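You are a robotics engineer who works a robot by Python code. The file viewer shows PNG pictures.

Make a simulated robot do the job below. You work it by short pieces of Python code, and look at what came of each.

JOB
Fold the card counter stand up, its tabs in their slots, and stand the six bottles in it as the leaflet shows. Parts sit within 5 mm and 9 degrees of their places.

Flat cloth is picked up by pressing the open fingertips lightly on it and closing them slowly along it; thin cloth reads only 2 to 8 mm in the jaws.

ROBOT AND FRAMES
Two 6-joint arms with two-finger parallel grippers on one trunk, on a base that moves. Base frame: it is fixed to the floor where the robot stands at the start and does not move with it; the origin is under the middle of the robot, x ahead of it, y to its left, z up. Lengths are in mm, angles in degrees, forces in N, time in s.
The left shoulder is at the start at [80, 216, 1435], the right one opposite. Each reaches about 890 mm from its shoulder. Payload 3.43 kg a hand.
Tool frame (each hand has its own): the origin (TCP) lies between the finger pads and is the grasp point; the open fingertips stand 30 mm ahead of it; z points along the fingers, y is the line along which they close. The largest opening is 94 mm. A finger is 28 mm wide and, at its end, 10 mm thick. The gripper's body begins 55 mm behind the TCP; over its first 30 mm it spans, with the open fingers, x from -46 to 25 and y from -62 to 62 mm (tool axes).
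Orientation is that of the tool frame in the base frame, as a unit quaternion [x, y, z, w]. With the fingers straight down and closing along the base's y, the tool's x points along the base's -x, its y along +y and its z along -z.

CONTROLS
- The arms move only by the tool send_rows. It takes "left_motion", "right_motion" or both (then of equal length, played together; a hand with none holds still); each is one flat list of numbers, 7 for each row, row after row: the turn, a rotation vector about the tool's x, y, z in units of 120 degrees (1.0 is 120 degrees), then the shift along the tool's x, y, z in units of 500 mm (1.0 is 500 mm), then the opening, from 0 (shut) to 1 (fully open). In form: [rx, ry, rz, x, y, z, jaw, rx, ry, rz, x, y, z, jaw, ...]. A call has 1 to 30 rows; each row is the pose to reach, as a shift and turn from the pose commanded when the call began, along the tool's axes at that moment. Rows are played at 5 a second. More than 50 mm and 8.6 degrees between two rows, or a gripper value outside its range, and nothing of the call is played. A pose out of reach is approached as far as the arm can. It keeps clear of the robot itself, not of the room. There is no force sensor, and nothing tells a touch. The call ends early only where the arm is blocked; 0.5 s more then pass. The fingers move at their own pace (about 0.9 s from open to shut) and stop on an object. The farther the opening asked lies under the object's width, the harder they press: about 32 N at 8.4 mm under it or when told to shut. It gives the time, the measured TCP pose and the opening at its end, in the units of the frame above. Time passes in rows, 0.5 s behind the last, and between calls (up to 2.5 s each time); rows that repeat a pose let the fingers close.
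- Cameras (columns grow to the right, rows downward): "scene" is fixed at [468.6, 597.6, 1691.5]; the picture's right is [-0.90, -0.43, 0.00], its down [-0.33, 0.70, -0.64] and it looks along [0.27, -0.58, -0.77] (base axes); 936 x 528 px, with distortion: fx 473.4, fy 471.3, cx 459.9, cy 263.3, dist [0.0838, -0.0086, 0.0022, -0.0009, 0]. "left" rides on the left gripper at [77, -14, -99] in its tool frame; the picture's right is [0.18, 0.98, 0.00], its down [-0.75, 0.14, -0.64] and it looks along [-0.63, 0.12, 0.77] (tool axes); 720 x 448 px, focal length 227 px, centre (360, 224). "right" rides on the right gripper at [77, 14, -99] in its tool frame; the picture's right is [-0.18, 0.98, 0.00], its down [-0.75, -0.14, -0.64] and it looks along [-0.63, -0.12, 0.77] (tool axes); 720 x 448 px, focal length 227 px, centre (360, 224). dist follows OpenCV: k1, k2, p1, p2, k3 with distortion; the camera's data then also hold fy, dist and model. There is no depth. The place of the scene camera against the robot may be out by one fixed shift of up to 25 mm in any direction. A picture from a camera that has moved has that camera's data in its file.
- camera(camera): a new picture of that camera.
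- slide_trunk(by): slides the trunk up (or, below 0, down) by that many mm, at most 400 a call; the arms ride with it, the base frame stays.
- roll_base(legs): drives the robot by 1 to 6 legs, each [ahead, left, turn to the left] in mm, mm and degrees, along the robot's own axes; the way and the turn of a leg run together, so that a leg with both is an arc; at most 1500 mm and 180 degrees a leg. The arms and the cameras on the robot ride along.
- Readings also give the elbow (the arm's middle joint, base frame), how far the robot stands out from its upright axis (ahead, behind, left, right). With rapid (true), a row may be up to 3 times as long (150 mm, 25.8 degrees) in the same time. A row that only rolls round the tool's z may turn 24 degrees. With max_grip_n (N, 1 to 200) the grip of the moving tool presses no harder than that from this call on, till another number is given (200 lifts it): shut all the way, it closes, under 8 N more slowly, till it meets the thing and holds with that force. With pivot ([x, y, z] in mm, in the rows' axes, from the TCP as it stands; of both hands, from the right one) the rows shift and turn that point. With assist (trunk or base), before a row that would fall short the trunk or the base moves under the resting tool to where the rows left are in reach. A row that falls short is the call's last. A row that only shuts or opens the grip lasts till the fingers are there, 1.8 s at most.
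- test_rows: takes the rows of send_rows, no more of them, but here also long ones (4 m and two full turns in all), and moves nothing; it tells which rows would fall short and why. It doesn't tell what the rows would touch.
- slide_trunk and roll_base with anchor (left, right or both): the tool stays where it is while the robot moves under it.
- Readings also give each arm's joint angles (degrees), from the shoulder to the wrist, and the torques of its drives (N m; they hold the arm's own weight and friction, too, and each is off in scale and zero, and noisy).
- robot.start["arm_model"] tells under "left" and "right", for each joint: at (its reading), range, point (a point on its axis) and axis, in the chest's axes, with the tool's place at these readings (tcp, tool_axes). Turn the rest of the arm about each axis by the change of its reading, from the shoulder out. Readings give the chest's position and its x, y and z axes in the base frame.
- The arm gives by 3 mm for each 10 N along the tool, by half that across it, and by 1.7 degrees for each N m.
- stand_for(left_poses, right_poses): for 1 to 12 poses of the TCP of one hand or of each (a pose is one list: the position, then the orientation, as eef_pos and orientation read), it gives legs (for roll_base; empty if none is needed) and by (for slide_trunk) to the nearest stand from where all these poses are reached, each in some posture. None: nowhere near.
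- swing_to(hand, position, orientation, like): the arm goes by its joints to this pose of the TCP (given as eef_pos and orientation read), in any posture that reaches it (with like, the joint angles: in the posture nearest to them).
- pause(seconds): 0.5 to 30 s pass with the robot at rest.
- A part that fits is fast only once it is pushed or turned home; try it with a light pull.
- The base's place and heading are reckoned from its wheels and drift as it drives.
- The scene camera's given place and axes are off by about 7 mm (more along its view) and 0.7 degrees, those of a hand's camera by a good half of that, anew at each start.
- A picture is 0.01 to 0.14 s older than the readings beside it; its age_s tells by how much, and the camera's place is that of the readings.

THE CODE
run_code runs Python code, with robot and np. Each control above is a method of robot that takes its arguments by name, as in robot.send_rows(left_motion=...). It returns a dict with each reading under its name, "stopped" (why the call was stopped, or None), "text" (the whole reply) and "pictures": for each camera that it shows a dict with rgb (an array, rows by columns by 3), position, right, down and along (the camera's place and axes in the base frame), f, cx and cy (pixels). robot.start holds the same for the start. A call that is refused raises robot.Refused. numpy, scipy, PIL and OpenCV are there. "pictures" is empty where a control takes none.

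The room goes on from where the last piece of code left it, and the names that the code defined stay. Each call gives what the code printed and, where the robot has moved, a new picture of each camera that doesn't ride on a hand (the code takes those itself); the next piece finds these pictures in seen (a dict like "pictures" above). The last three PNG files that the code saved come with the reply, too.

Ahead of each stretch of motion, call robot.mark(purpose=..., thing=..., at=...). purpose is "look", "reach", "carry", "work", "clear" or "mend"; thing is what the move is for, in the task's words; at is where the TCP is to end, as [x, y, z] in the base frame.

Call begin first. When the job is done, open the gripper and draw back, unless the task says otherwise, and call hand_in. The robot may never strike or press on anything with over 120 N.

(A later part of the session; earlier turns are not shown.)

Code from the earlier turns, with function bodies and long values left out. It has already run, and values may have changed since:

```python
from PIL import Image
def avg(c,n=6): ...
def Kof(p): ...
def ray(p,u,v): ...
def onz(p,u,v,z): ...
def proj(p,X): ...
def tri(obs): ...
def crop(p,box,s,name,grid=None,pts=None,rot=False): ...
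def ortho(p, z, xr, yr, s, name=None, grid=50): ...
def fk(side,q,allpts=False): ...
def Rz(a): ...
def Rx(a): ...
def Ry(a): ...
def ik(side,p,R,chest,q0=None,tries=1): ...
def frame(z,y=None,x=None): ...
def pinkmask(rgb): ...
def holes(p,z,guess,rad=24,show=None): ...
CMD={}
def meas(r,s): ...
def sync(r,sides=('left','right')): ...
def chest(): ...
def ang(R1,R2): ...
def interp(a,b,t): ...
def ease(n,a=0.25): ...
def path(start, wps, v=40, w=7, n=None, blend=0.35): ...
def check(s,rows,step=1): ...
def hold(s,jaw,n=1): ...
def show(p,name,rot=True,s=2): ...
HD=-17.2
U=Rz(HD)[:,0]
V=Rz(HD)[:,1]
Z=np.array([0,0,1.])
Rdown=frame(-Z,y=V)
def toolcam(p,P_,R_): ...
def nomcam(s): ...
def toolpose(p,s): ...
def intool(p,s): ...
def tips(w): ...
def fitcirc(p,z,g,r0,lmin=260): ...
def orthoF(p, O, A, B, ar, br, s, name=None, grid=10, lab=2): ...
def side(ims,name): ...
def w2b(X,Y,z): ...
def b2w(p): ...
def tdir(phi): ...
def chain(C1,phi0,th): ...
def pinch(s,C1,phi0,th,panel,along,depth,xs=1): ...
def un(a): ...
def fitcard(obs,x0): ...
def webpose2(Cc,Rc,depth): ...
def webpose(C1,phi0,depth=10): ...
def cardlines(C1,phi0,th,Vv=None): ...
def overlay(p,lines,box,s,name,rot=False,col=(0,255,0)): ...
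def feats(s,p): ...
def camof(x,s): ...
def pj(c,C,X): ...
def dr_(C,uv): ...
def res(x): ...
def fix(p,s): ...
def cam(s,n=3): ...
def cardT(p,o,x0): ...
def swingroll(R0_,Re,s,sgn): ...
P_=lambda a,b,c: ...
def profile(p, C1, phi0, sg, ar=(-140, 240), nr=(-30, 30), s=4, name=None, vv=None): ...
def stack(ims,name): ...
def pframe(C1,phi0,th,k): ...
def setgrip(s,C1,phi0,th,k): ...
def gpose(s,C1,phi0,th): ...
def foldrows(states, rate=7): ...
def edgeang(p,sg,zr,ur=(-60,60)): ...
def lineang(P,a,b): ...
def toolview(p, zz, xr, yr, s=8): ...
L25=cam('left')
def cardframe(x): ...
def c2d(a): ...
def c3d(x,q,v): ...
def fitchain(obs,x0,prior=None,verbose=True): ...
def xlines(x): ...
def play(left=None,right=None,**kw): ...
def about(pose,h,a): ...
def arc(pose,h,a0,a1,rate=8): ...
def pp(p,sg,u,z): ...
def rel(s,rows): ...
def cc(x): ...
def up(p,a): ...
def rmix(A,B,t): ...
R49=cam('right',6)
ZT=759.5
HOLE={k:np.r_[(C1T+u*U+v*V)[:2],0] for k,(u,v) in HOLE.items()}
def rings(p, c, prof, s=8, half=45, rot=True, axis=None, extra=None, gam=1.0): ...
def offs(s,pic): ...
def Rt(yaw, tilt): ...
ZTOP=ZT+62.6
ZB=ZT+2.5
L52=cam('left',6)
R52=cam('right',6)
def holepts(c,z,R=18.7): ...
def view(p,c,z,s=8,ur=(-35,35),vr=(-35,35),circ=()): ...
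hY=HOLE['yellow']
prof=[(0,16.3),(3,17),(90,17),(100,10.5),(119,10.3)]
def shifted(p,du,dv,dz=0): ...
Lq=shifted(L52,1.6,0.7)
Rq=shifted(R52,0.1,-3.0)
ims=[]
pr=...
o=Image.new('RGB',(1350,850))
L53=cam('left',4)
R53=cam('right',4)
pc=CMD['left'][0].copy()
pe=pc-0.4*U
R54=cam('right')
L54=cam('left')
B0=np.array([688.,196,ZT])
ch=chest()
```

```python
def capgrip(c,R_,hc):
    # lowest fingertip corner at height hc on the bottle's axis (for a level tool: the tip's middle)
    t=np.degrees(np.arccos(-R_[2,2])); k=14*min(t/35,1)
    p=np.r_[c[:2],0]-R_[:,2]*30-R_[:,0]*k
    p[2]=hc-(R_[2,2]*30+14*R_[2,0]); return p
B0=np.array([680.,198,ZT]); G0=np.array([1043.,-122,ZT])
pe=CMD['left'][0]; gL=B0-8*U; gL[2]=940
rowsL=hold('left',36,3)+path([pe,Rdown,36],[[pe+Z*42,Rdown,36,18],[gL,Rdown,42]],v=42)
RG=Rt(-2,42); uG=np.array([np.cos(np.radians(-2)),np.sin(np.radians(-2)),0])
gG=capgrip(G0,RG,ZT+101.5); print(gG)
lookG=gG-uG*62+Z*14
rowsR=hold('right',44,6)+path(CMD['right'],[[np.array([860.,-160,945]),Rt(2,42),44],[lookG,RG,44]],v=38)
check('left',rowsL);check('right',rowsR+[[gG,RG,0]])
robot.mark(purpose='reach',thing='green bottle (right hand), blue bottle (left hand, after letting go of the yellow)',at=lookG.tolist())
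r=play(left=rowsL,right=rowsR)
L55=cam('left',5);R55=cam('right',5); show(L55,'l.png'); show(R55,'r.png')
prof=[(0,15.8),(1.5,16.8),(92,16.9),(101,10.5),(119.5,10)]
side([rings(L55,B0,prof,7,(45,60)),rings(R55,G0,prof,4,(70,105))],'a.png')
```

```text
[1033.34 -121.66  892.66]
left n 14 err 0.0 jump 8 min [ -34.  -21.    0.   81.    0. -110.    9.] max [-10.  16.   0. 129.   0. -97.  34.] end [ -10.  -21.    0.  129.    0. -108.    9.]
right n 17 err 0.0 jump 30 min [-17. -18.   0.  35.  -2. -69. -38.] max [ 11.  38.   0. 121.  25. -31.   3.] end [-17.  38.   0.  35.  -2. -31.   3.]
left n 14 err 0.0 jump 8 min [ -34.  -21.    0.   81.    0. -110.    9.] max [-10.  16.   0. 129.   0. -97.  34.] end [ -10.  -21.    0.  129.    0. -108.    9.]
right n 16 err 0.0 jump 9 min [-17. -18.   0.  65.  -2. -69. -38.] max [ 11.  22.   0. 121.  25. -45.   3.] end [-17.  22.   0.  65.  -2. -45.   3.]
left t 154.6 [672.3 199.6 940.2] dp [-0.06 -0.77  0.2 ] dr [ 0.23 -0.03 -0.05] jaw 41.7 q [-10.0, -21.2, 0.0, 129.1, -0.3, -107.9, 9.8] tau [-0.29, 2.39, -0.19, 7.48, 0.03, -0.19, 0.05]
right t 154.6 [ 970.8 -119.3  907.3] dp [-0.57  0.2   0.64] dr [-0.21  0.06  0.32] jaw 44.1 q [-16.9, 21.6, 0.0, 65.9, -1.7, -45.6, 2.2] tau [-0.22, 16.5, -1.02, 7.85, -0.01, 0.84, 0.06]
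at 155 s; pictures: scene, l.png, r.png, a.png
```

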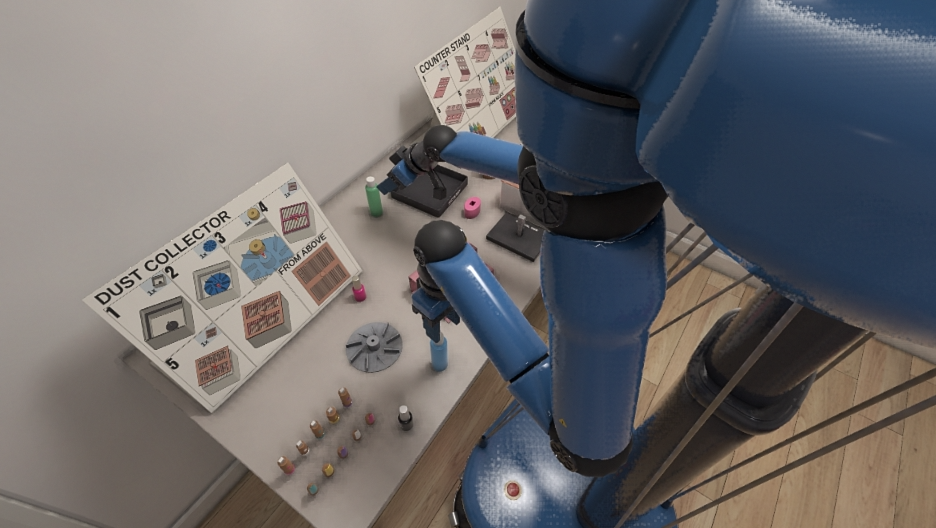

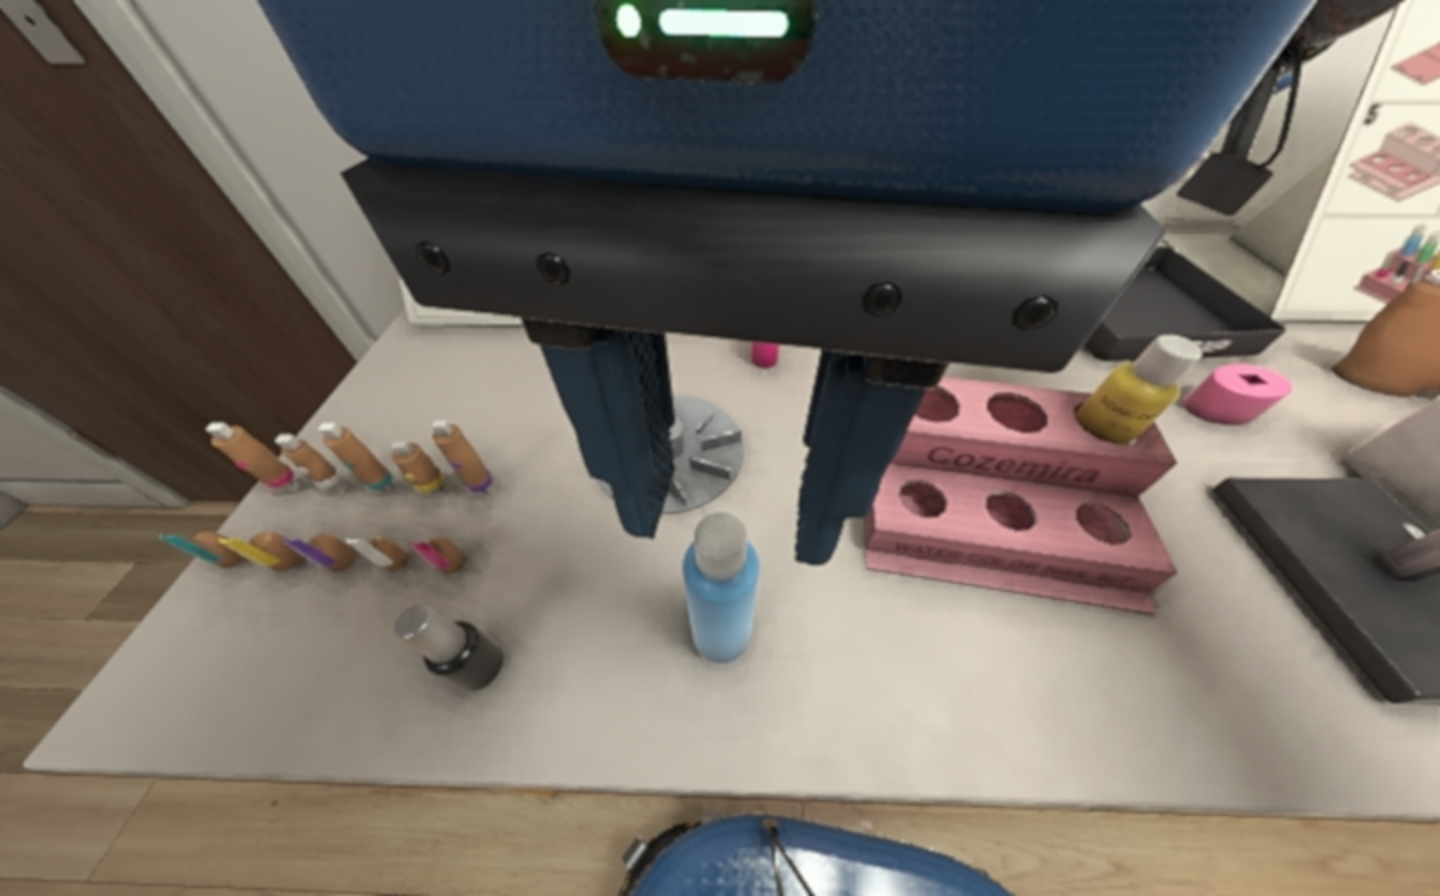

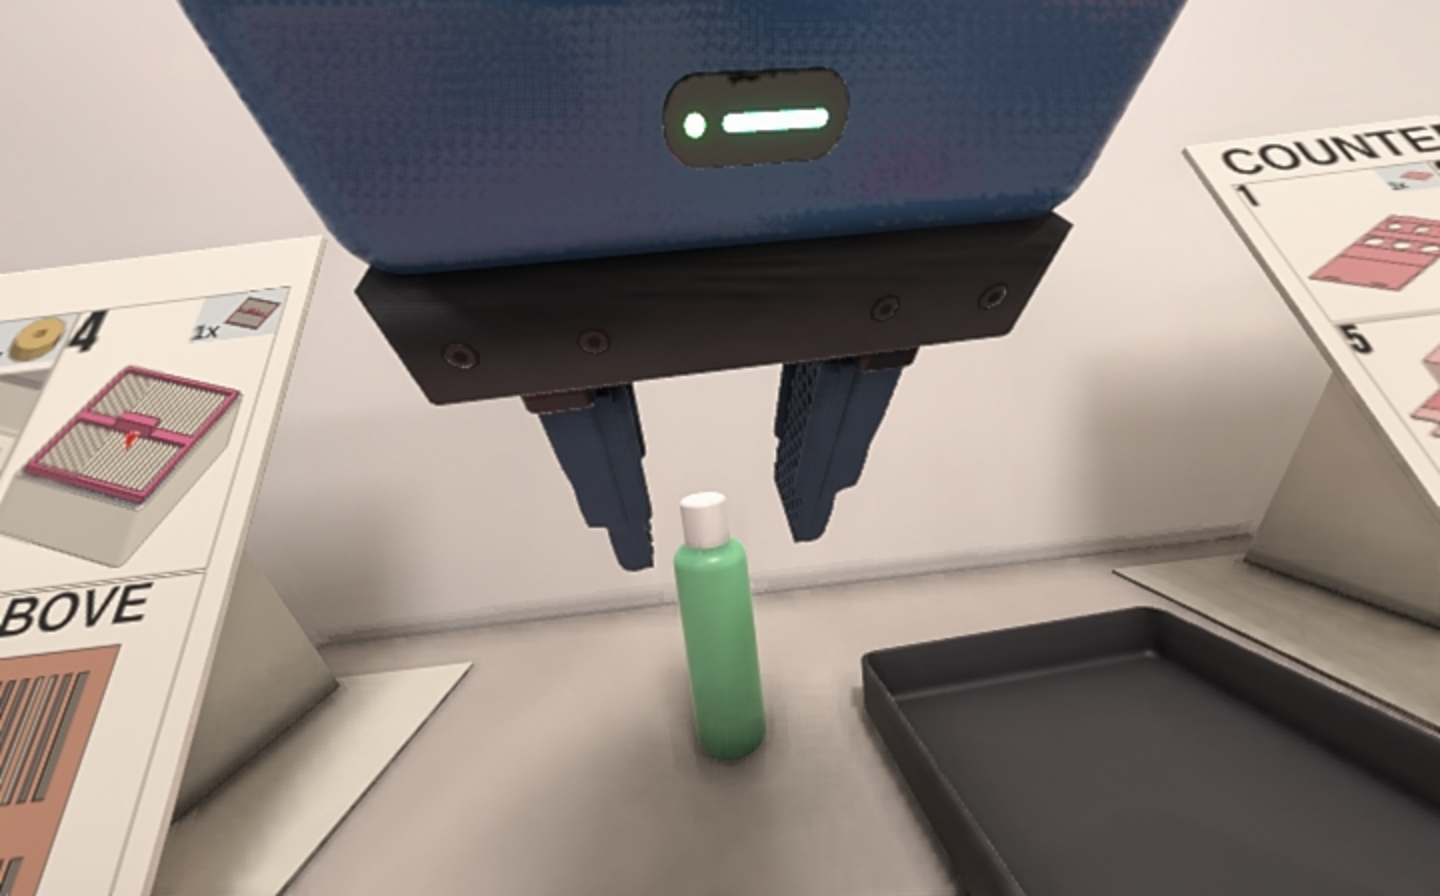

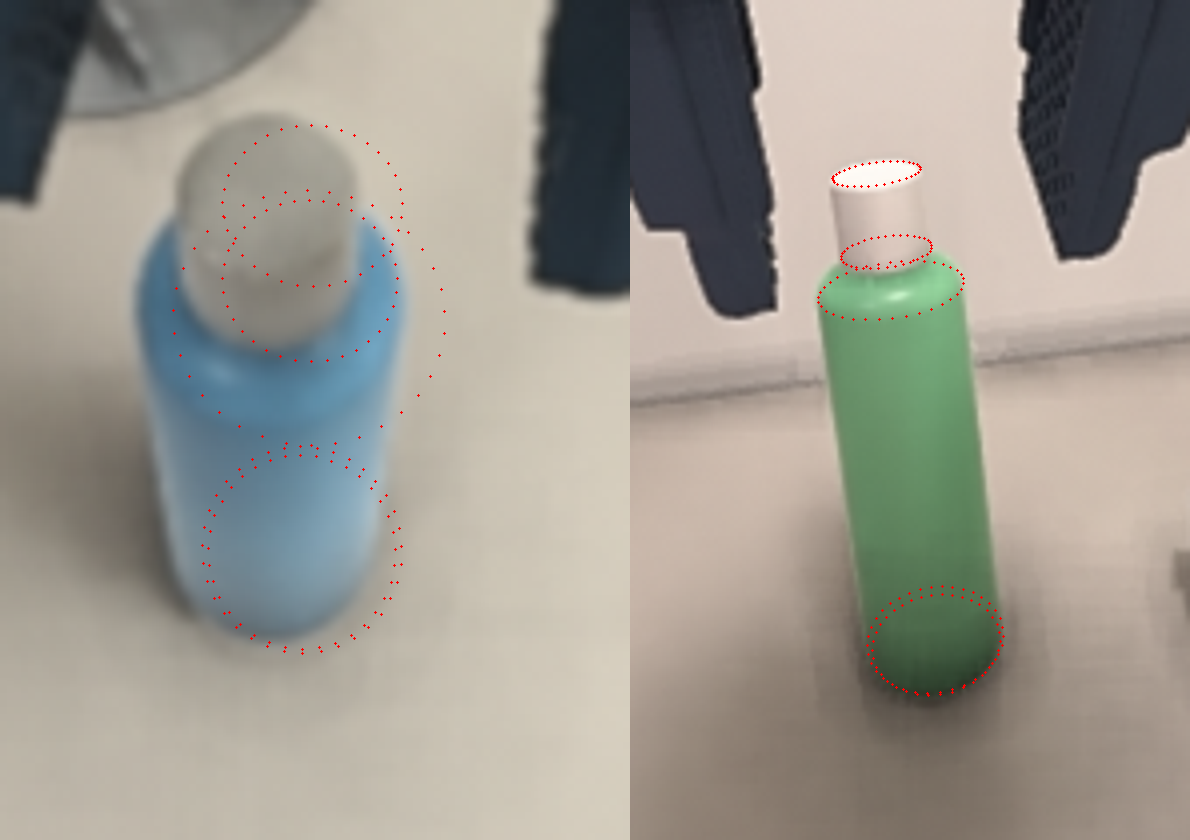

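```python
B1=B0+4.7*V+1.5*U; G1=G0+np.array([-1.5,0.5,0])
ft=onz(L55,*un((490,683)),ZT); d_=(ft-L55['position'])*[1,1,0]; d_/=np.linalg.norm(d_); K0=ft+d_*13; print(K0)
rr=ray(L55,*un((415,623))); o=L55['position']; t_=((K0-o)[:2]@rr[:2])/(rr[:2]@rr[:2]); print(o+rr*t_)
ft=onz(R49,*un((352,560)),ZT); d_=(ft-R49['position'])*[1,1,0]; d_/=np.linalg.norm(d_); P0=ft+d_*13; print(P0)
rr=ray(R49,*un((274,447))); o=R49['position']; t_=((P0-o)[:2]@rr[:2])/(rr[:2]@rr[:2]); print(o+rr*t_)
pprof=[(0,12.5),(1.5,13.4),(33,13.4),(39,8.3),(70,7.2)]
side([rings(L55,B1,prof,7,(35,50)),rings(R55,G1,prof,4,(40,87))],'a.png')
side([rings(L55,K0,pprof,9,(38,35)),rings(R49,P0,pprof,8,(42,40))],'b.png')
```

```text
[678.61 345.64 759.5 ]
[682.22 343.22 828.88]
[923.78 136.36 759.5 ]
[925.27 133.02 830.93]
at 155 s; pictures: a.png, b.png
```

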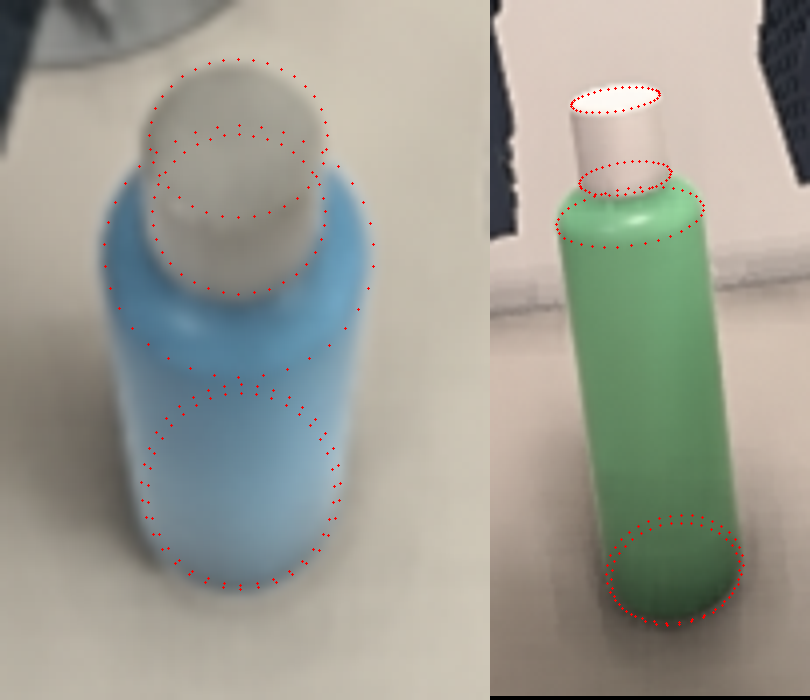

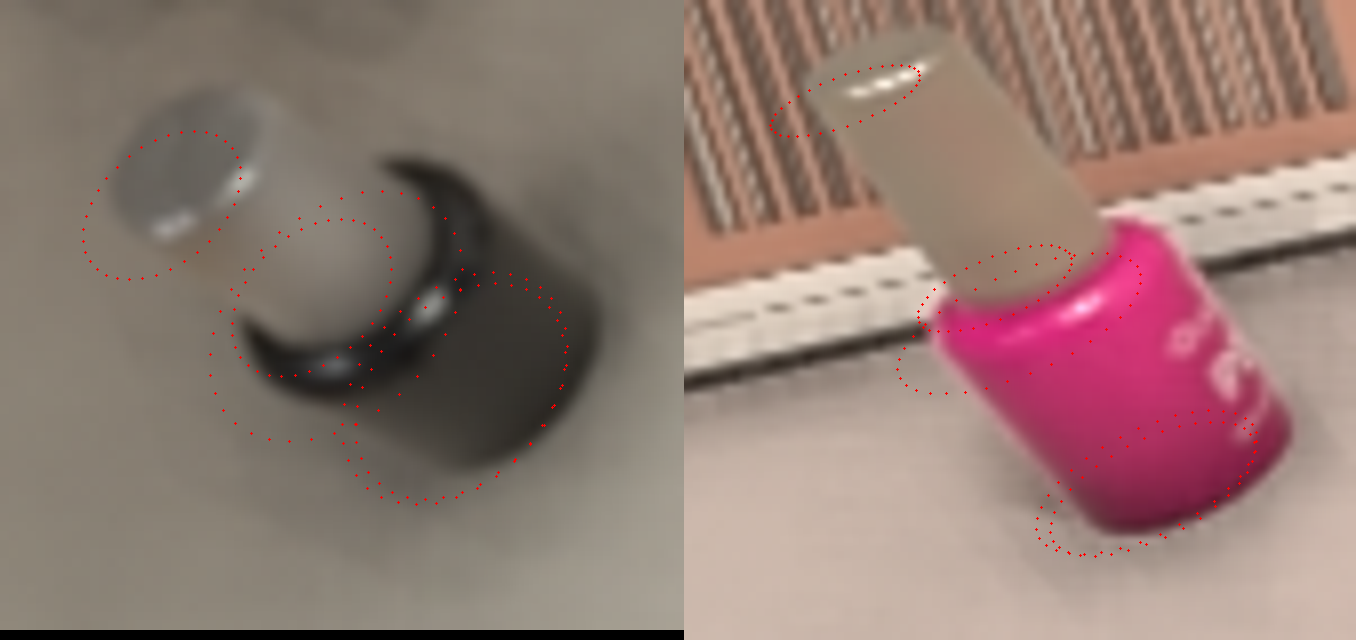

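```python
B1=B1-0.5*U; G1=G1+np.array([-0.7,0,0])
oL=offs('left',L55); oR=offs('right',R55); print(oL,oR)
gB=np.r_[B1[:2],ZT+133]; gG=capgrip(G1,RG,ZT+101.5)
rowsL=path(CMD['left'],[[gB+oL+Z*25,Rdown,38],[gB+oL,Rdown,36,10]],v=14)
rowsR=path(CMD['right'],[[gG+oR-uG*25+Z*3,RG,40],[gG+oR,RG,36,10]],v=16)
robot.mark(purpose='reach',thing='green bottle and blue bottle',at=gG.tolist())
r=play(left=rowsL,right=rowsR)
L56=cam('left');R56=cam('right')
side([rings(L56,B1,prof,6,(55,65)),rings(R56,G1,prof,3,(80,130))],'a.png')
print((B1-L56['tcp'])[:2], G1-R56['tcp'], G1-gG)
```

```text
[ 0.44  0.21 -1.11] [ 0.76  0.3  -0.8 ]
left n 7 err 0.0 jump 2 min [  -9.  -21.    0.  120.    0. -107.    8.] max [ -8. -20.   0. 128.   0. -99.   9.] end [ -8. -21.   0. 120.   0. -99.   8.]
right n 7 err 0.0 jump 7 min [-17.  22.   0.  36.  -2. -45.   3.] max [-17.  38.   0.  64.  -2. -31.   3.] end [-17.  38.   0.  36.  -2. -31.   3.]
left t 156.4 [681.8 201.6 890. ] dp [-0.99 -0.81 -1.39] dr [0.24 0.08 0.06] jaw 36.8 q [-8.3, -20.6, 0.0, 119.6, -0.2, -99.2, 8.2] tau [-0.78, 1.63, -0.14, 7.36, 0.06, -0.03, 0.07]
right t 156.4 [1032.9 -120.6  893.3] dp [1.   0.26 1.44] dr [-0.09 -0.09  0.  ] jaw 36.2 q [-16.9, 37.6, 0.0, 36.0, -2.5, -31.4, 3.5] tau [0.16, 20.33, -0.59, 7.66, 0.03, 0.84, -0.03]
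[ 0.08 -0.56] [   8.12   -0.56 -133.07] [   9.66   -0.34 -133.16]
at 156 s; pictures: scene, a.png
```

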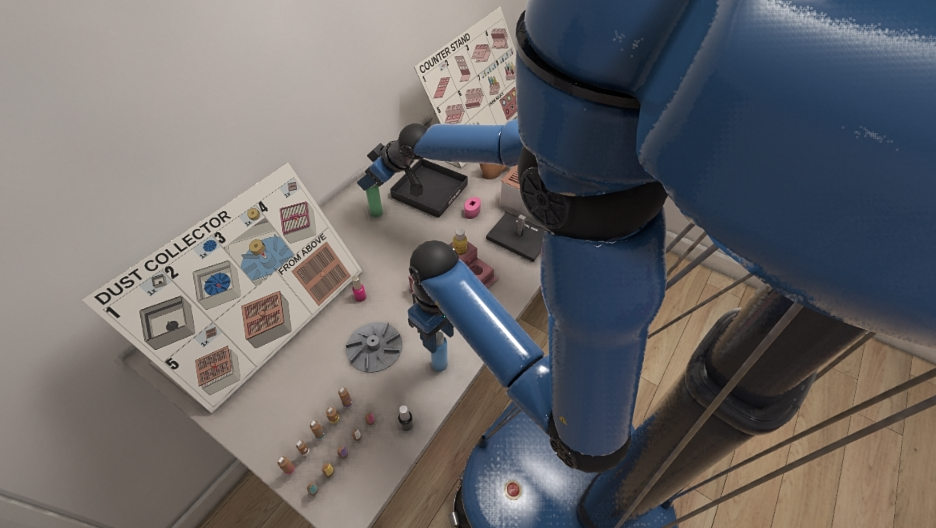

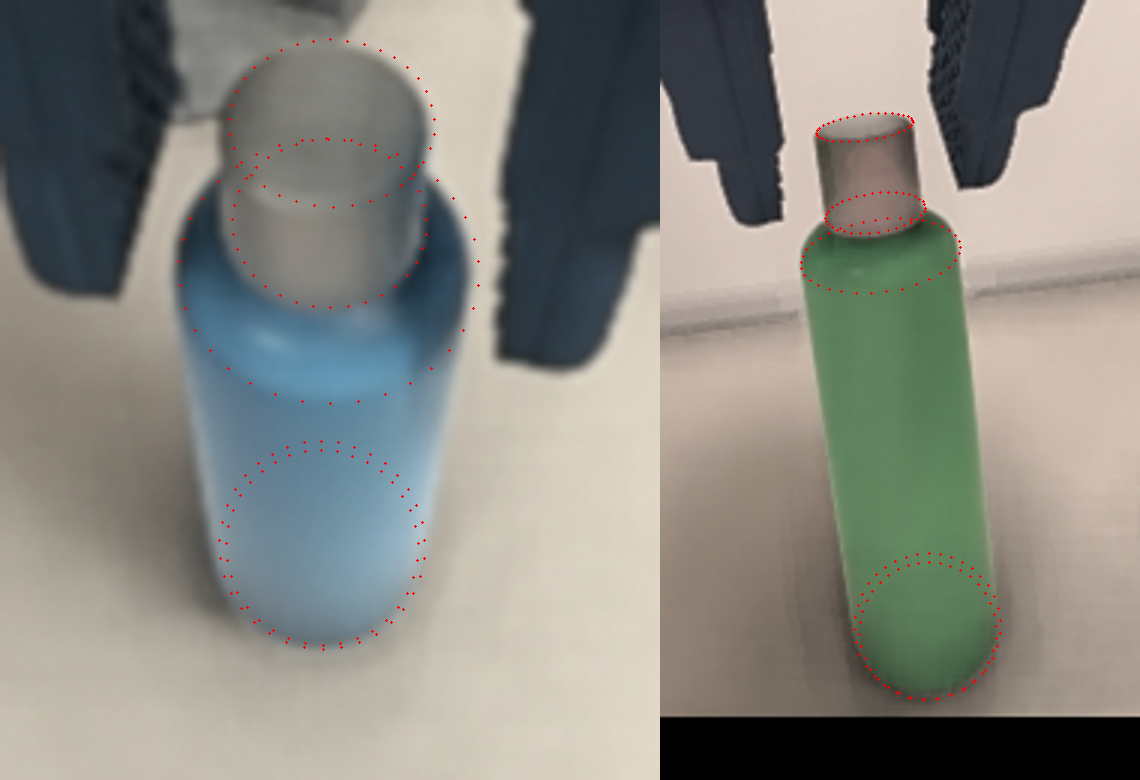

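```python
r=play(left=hold('left',0),right=hold('right',0),max_grip_n=28)
assert 17<r['left_gripper_width']<24 and 17<r['right_gripper_width']<24
L57=cam('left');R57=cam('right')
# bottle foot in the tool frame
tR_=0.5*(R56['tcp']+R57['tcp']); fG=R57['tR'].T@(G1+np.array([0.5,0,0])-tR_); fG[1]=0; print(fG)
zL=0.5*(L56['tcp'][2]+L57['tcp'][2]); HBb=zL-ZT; print(HBb)
RG2=Rt(4,42)
hG=HOLE['green']
aG=hG+Z*(ZTOP+10)-RG2@fG
pR=CMD['right'][0]; pL=CMD['left'][0]
rowsR=path(CMD['right'],[[pR+Z*50-uG*12,RG,0,22],[np.array([900,-58,aG[2]+3]),Rt(1,42),0,38],[aG,RG2,0,28]],v=38)
wL=w2b(395,222,950)
rowsL=path(CMD['left'],[[pL+Z*40,Rdown,0,20],[wL,Rdown,0,20]],v=20)
robot.mark(purpose='carry',thing='green bottle (blue bottle lifted by the left hand)',at=aG.tolist())
r=play(left=rowsL,right=rowsR)
L58=cam('left',5);R58=cam('right',5); show(L58,'l.png'); show(R58,'r.png')
stack([view(x,hG,ZTOP,8,(-35,35),(-85,85),[(0,0,18.5),(0,53.6,18.5),(0,-53.6,18.5)]) for x in (L58,R58)],'a.png')
```

```text
left t 158.2 [682.2 202.8 890.7] dp [-0.59  0.39 -0.69] dr [ 0.42 -0.3   0.06] jaw 19.9 q [-8.8, -20.8, 0.0, 119.8, -0.5, -99.1, 8.6] tau [-0.46, 1.81, 0.12, 7.12, 0.08, -0.19, 0.07]
right t 158.2 [1032.1 -121.3  893.1] dp [ 0.2  -0.44  1.24] dr [-0.09 -0.09  0.  ] jaw 19.4 q [-16.9, 37.5, 0.0, 36.2, -2.5, -31.7, 3.4] tau [-0.54, 20.21, -1.07, 8.01, -0.07, 0.89, 0.04]
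[ 82.79   0.   104.52]
131.9444869742406
left n 10 err 0.0 jump 3 min [  -8.  -21.    0.  116.    0. -112.   -2.] max [   1.   -4.    0.  125.    0. -100.    8.] end [   1.   -4.    0.  116.    0. -112.   -2.]
right n 13 err 0.0 jump 10 min [-37.  -9.   0.  40. -11. -65.   3.] max [-17.  36.   0. 114.  -2. -34.  17.] end [-37.  -9.   0. 114. -11. -65.  17.]
left t 161.2 [781.7 211.8 949.8] dp [-1.58 -1.07 -0.2 ] dr [ 0.44 -0.18  0.06] jaw 19.9 q [0.9, -4.7, 0.0, 116.7, -0.5, -111.9, -1.2] tau [-0.45, 7.42, -0.02, 7.5, 0.02, -0.1, 0.06]
right t 161.2 [770.1  -4.3 965.6] dp [2.33 1.11 0.43] dr [-0.4   0.26 -0.1 ] jaw 19.4 q [-36.8, -8.6, 0.0, 113.9, -11.9, -64.9, 16.8] tau [-0.55, 7.87, -0.82, 8.63, -0.19, 0.85, 0.03]
at 161 s; pictures: scene, l.png, r.png, a.png
```

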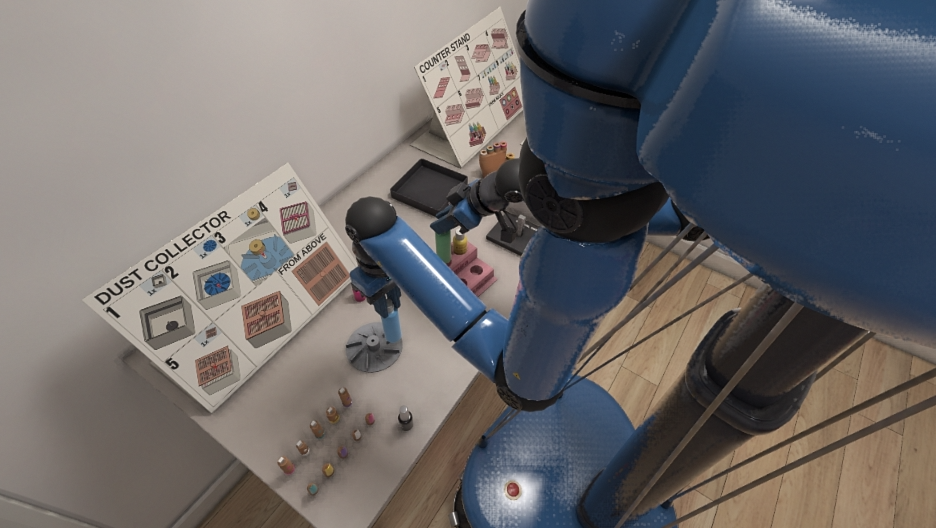

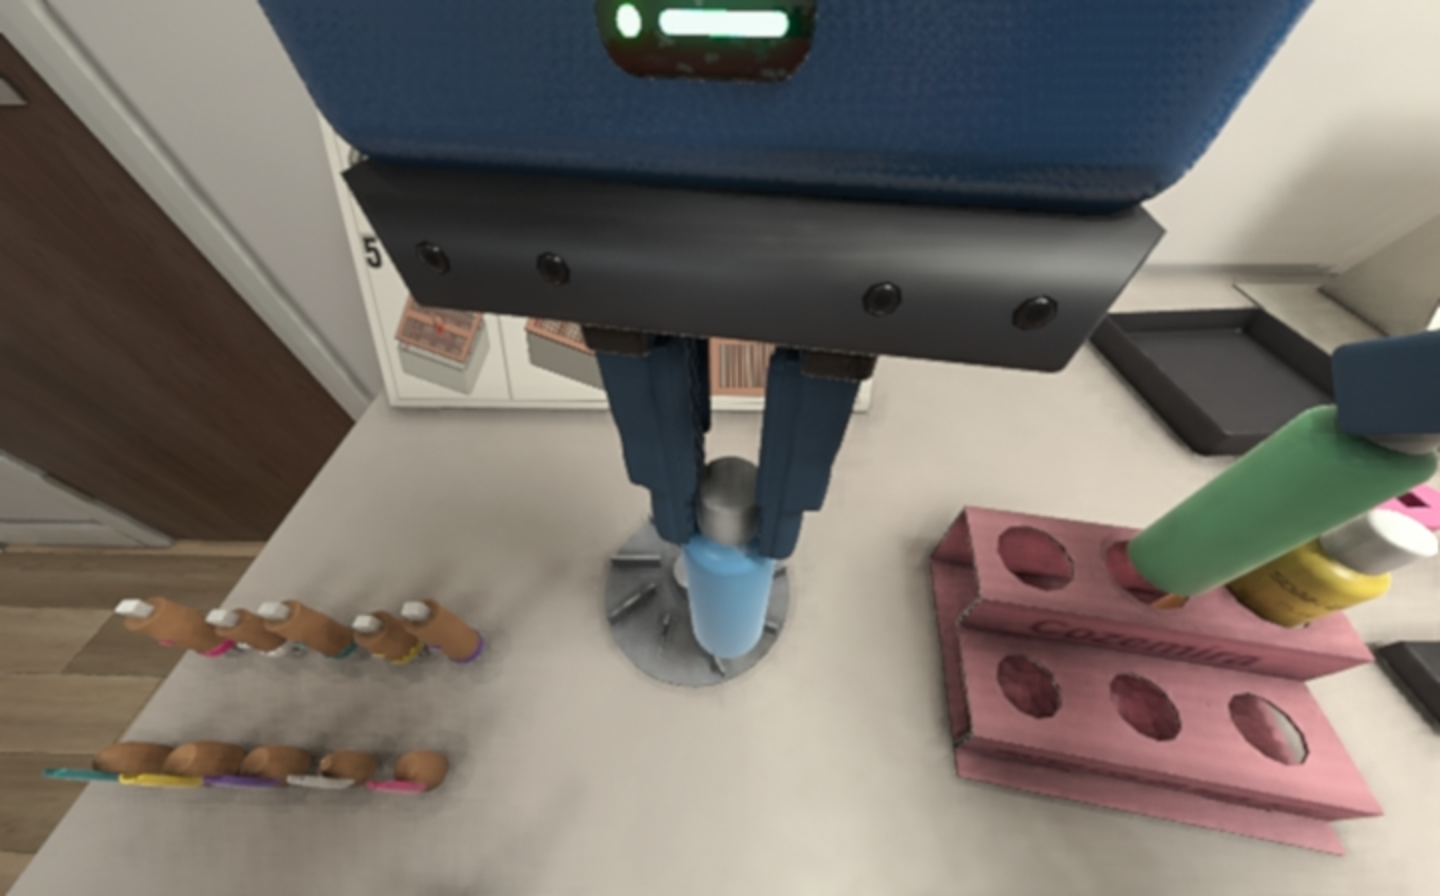

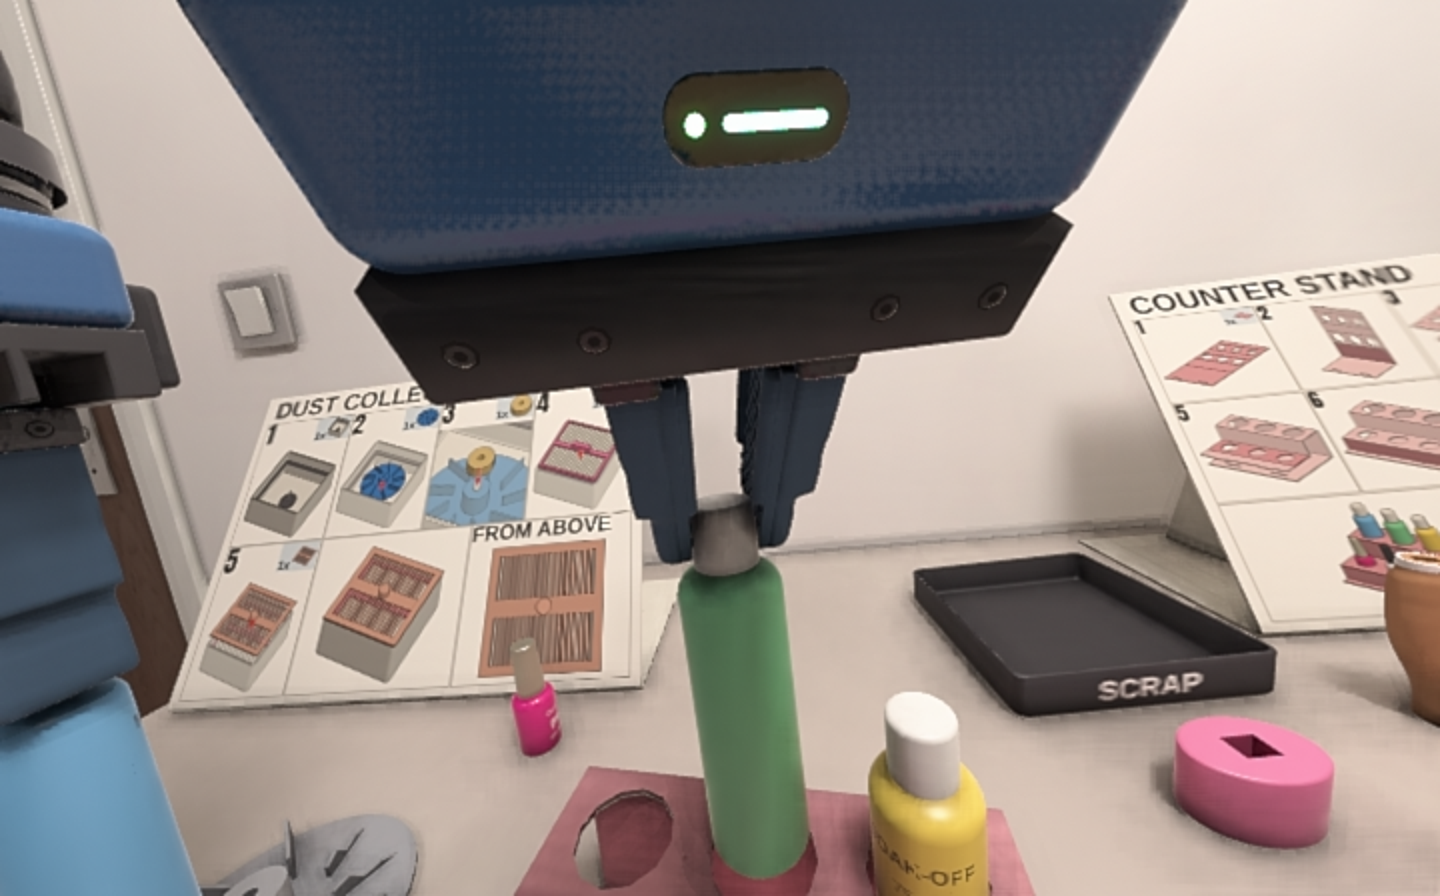

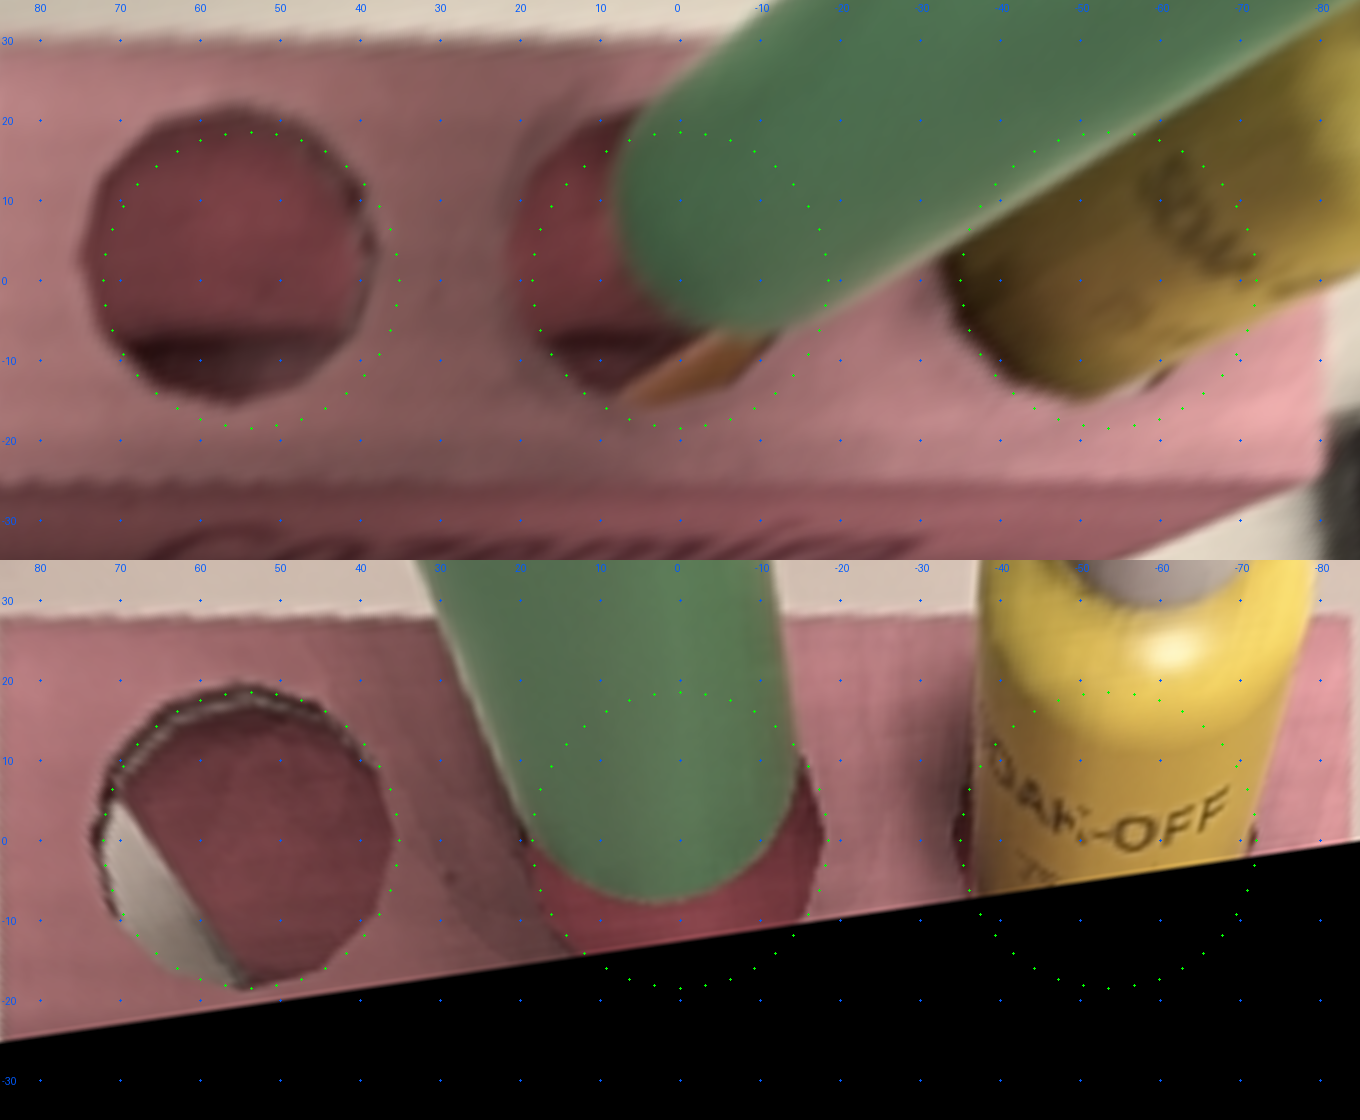

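```python
def footfit(p,c,z,pr,s=9):
    # silhouette of the foot, laid out on the plane of the foot itself
    return view(p,c,z,s,(-30,30),(-30,30),[(0,0,pr)])
Lq=shifted(L58,3.2,3.1); Rq=shifted(R58,0.5,0.7)
ft=R58['tcp']+R58['tR']@fG-0.5*U-0.7*V; print((ft-hG)@U,(ft-hG)@V,ft[2])
side([footfit(x,hG,ft[2]+1.0,16.6) for x in (Lq,Rq)],'a.png')
```

```text
-1.7517160603938329 -0.31098945838413156 832.811908530396
at 161 s; pictures: a.png
```

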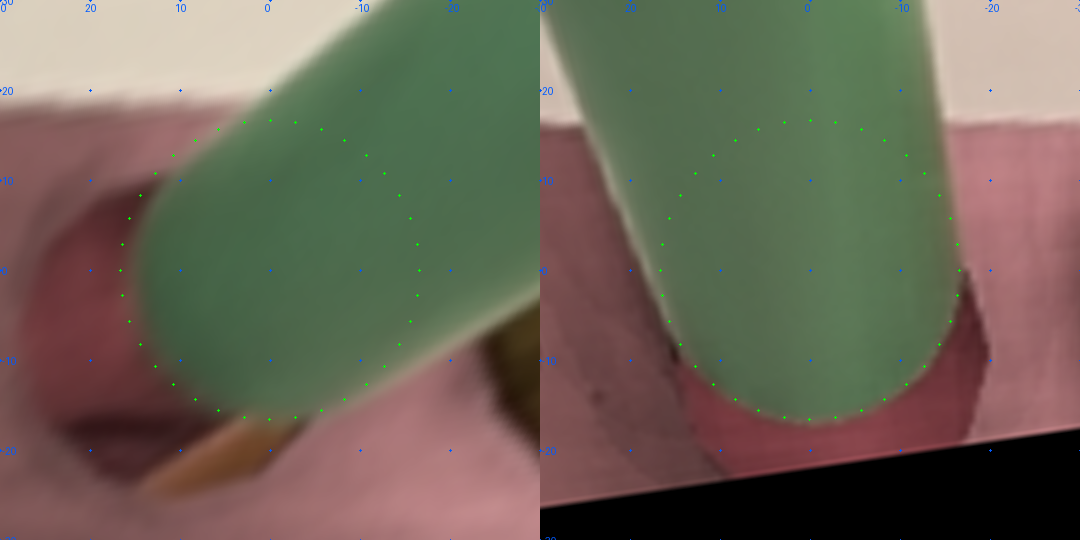

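```python
pc=CMD['right'][0]+0.9*U; pe=pc-0.3*U; pe[2]=894.8
robot.mark(purpose='carry',thing='green bottle',at=pe.tolist())
r=play(right=path(CMD['right'],[[pc-Z*5,RG2,0,6],[pc-Z*18,RG2,0,5],[pe+Z*8,RG2,0,16],[pe,RG2,0,4]],v=16))
L59=cam('left',4);R59=cam('right',4); show(R59,'r.png'); crop(L59,(0,10,280,240),5,'l.png',rot=True)
```

```text
right n 11 err 0.0 jump 3 min [-37.  -9.   0. 102. -13. -64.  17.] max [-36.  -9.   0. 114. -11. -52.  20.] end [-36.  -9.   0. 102. -13. -52.  20.]
right t 163.7 [768.7  -6.2 894.9] dp [ 0.36 -0.62  0.1 ] dr [-0.4   0.26 -0.1 ] jaw 19.4 q [-36.6, -9.1, 0.0, 101.6, -13.4, -52.6, 19.8] tau [0.01, 7.39, -0.99, 7.9, -0.22, 0.91, 0.1]
at 164 s; pictures: scene, r.png, l.png
```

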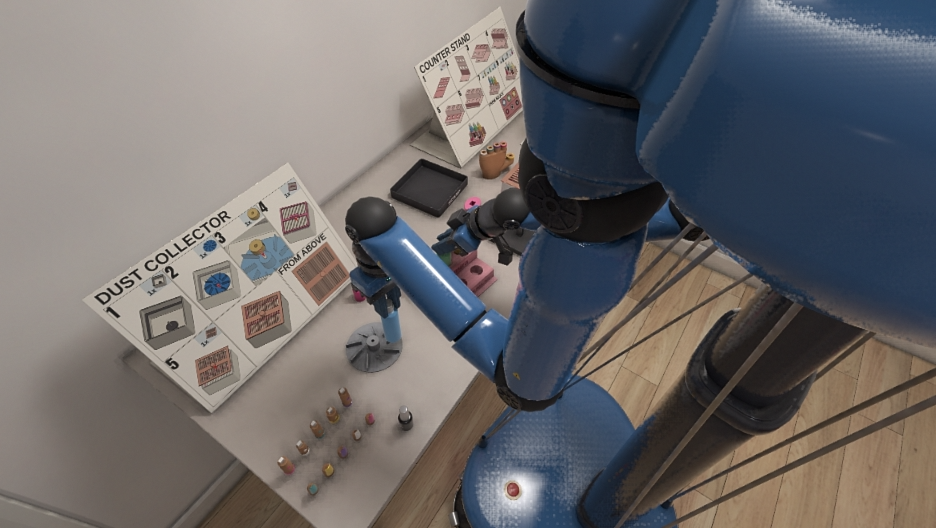

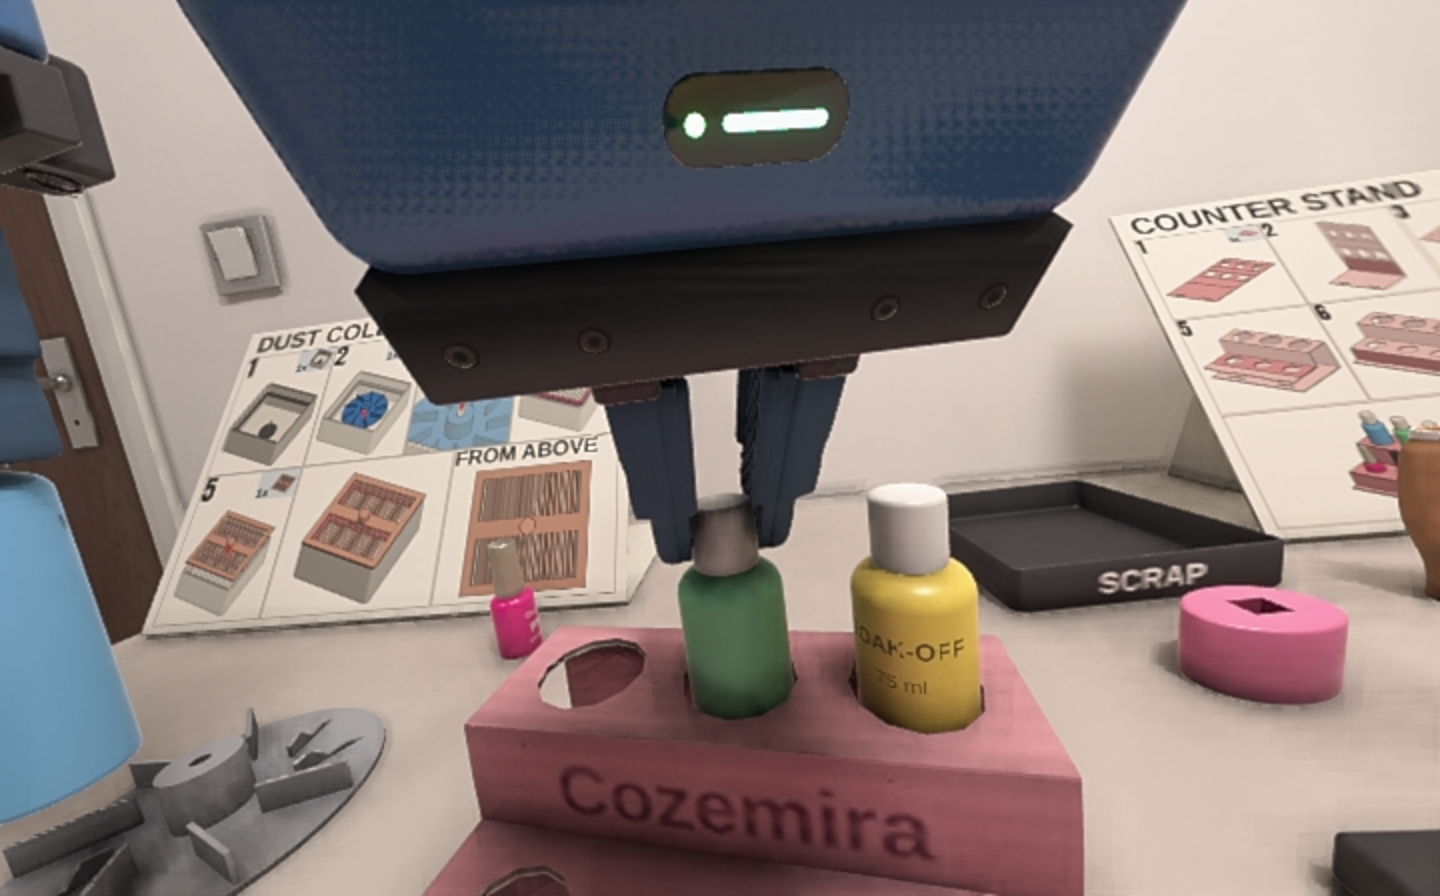

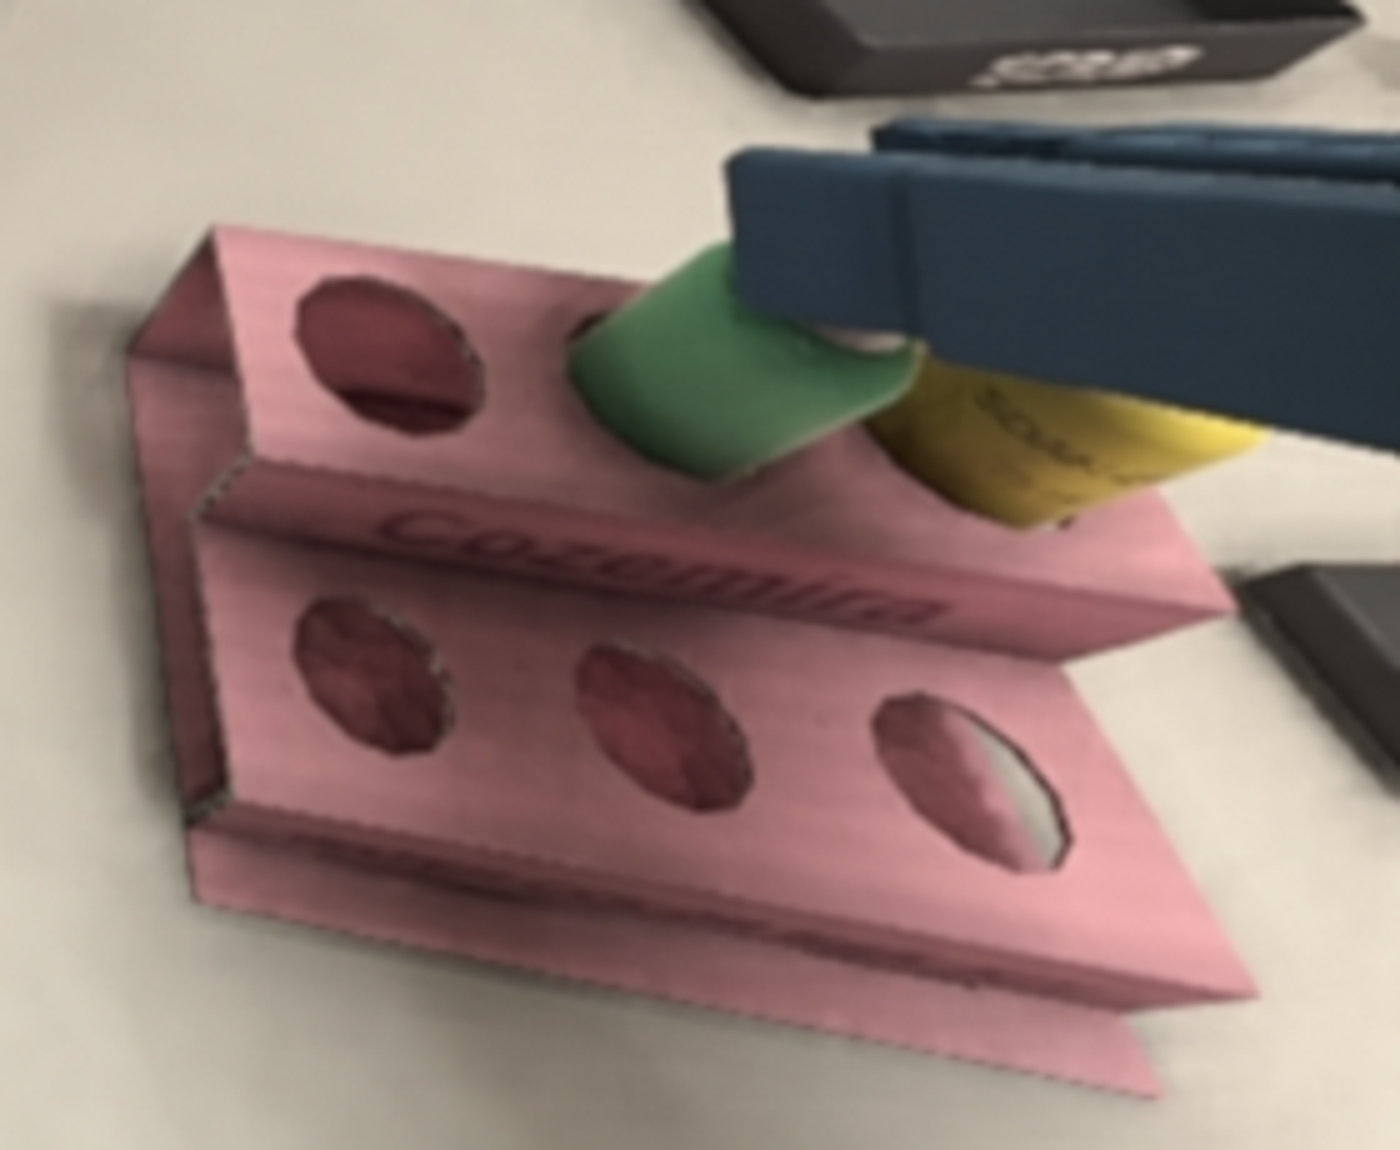

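```python
W_=np.array([530.,-830,ZT])
pprof=[(0,12.5),(1.5,13.4),(35,13.4),(41,8.6),(72,7.4)]
ims=[]
for k in ('L7','L25','L34','L37','La','L38'):
    p_=globals()[k]
    if not p_.get('fixed'): p_=fix(p_,'left')
    ims.append(rings(p_,W_,pprof,8,(28,28))); print(k,p_['position'].round(),proj(p_,W_+Z*36).round())
o=Image.new('RGB',(1344,896))
for i,m in enumerate(ims): o.paste(m,((i%3)*448,(i//3)*448))
o.save('a.png')
show(L25,'l.png')
for k in ('R0','R1','R2','R7','R11','R52','R58'):
    p_=globals()[k]; print(k,proj(p_,W_+Z*36).round(), (W_-p_['position'])@np.array(p_['along']))
```

```text
L7 [719. 240. 972.] [[410.  65.]]
L25 [ 736.  227. 1085.] [[418.  94.]]
L34 [ 677.  255. 1083.] [[411. 116.]]
L37 [846. 161. 966.] [[329. -28.]]
La [ 790.  138. 1028.] [[416.  63.]]
L38 [ 811.  210. 1003.] [[412.  43.]]
R0 [[-36. 251.]] 425.1409
R1 [[-101.  223.]] 384.0072599999999
Traceback (most recent call last):
  File "code111", line 13, in <module>
    p_=globals()[k]; print(k,proj(p_,W_+Z*36).round(), (W_-p_['position'])@np.array(p_['along']))
                             ~~~~^^^^^^^^^^^^
  File "code2", line 19, in proj
    X=np.atleast_2d(np.array(X,float))-np.array(p['position'])
                                                ~^^^^^^^^^^^^
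IndexError: only integers, slices (`:`), ellipsis (`...`), numpy.newaxis (`None`) and integer or boolean arrays are valid indices
at 164 s; pictures: a.png, l.png
```

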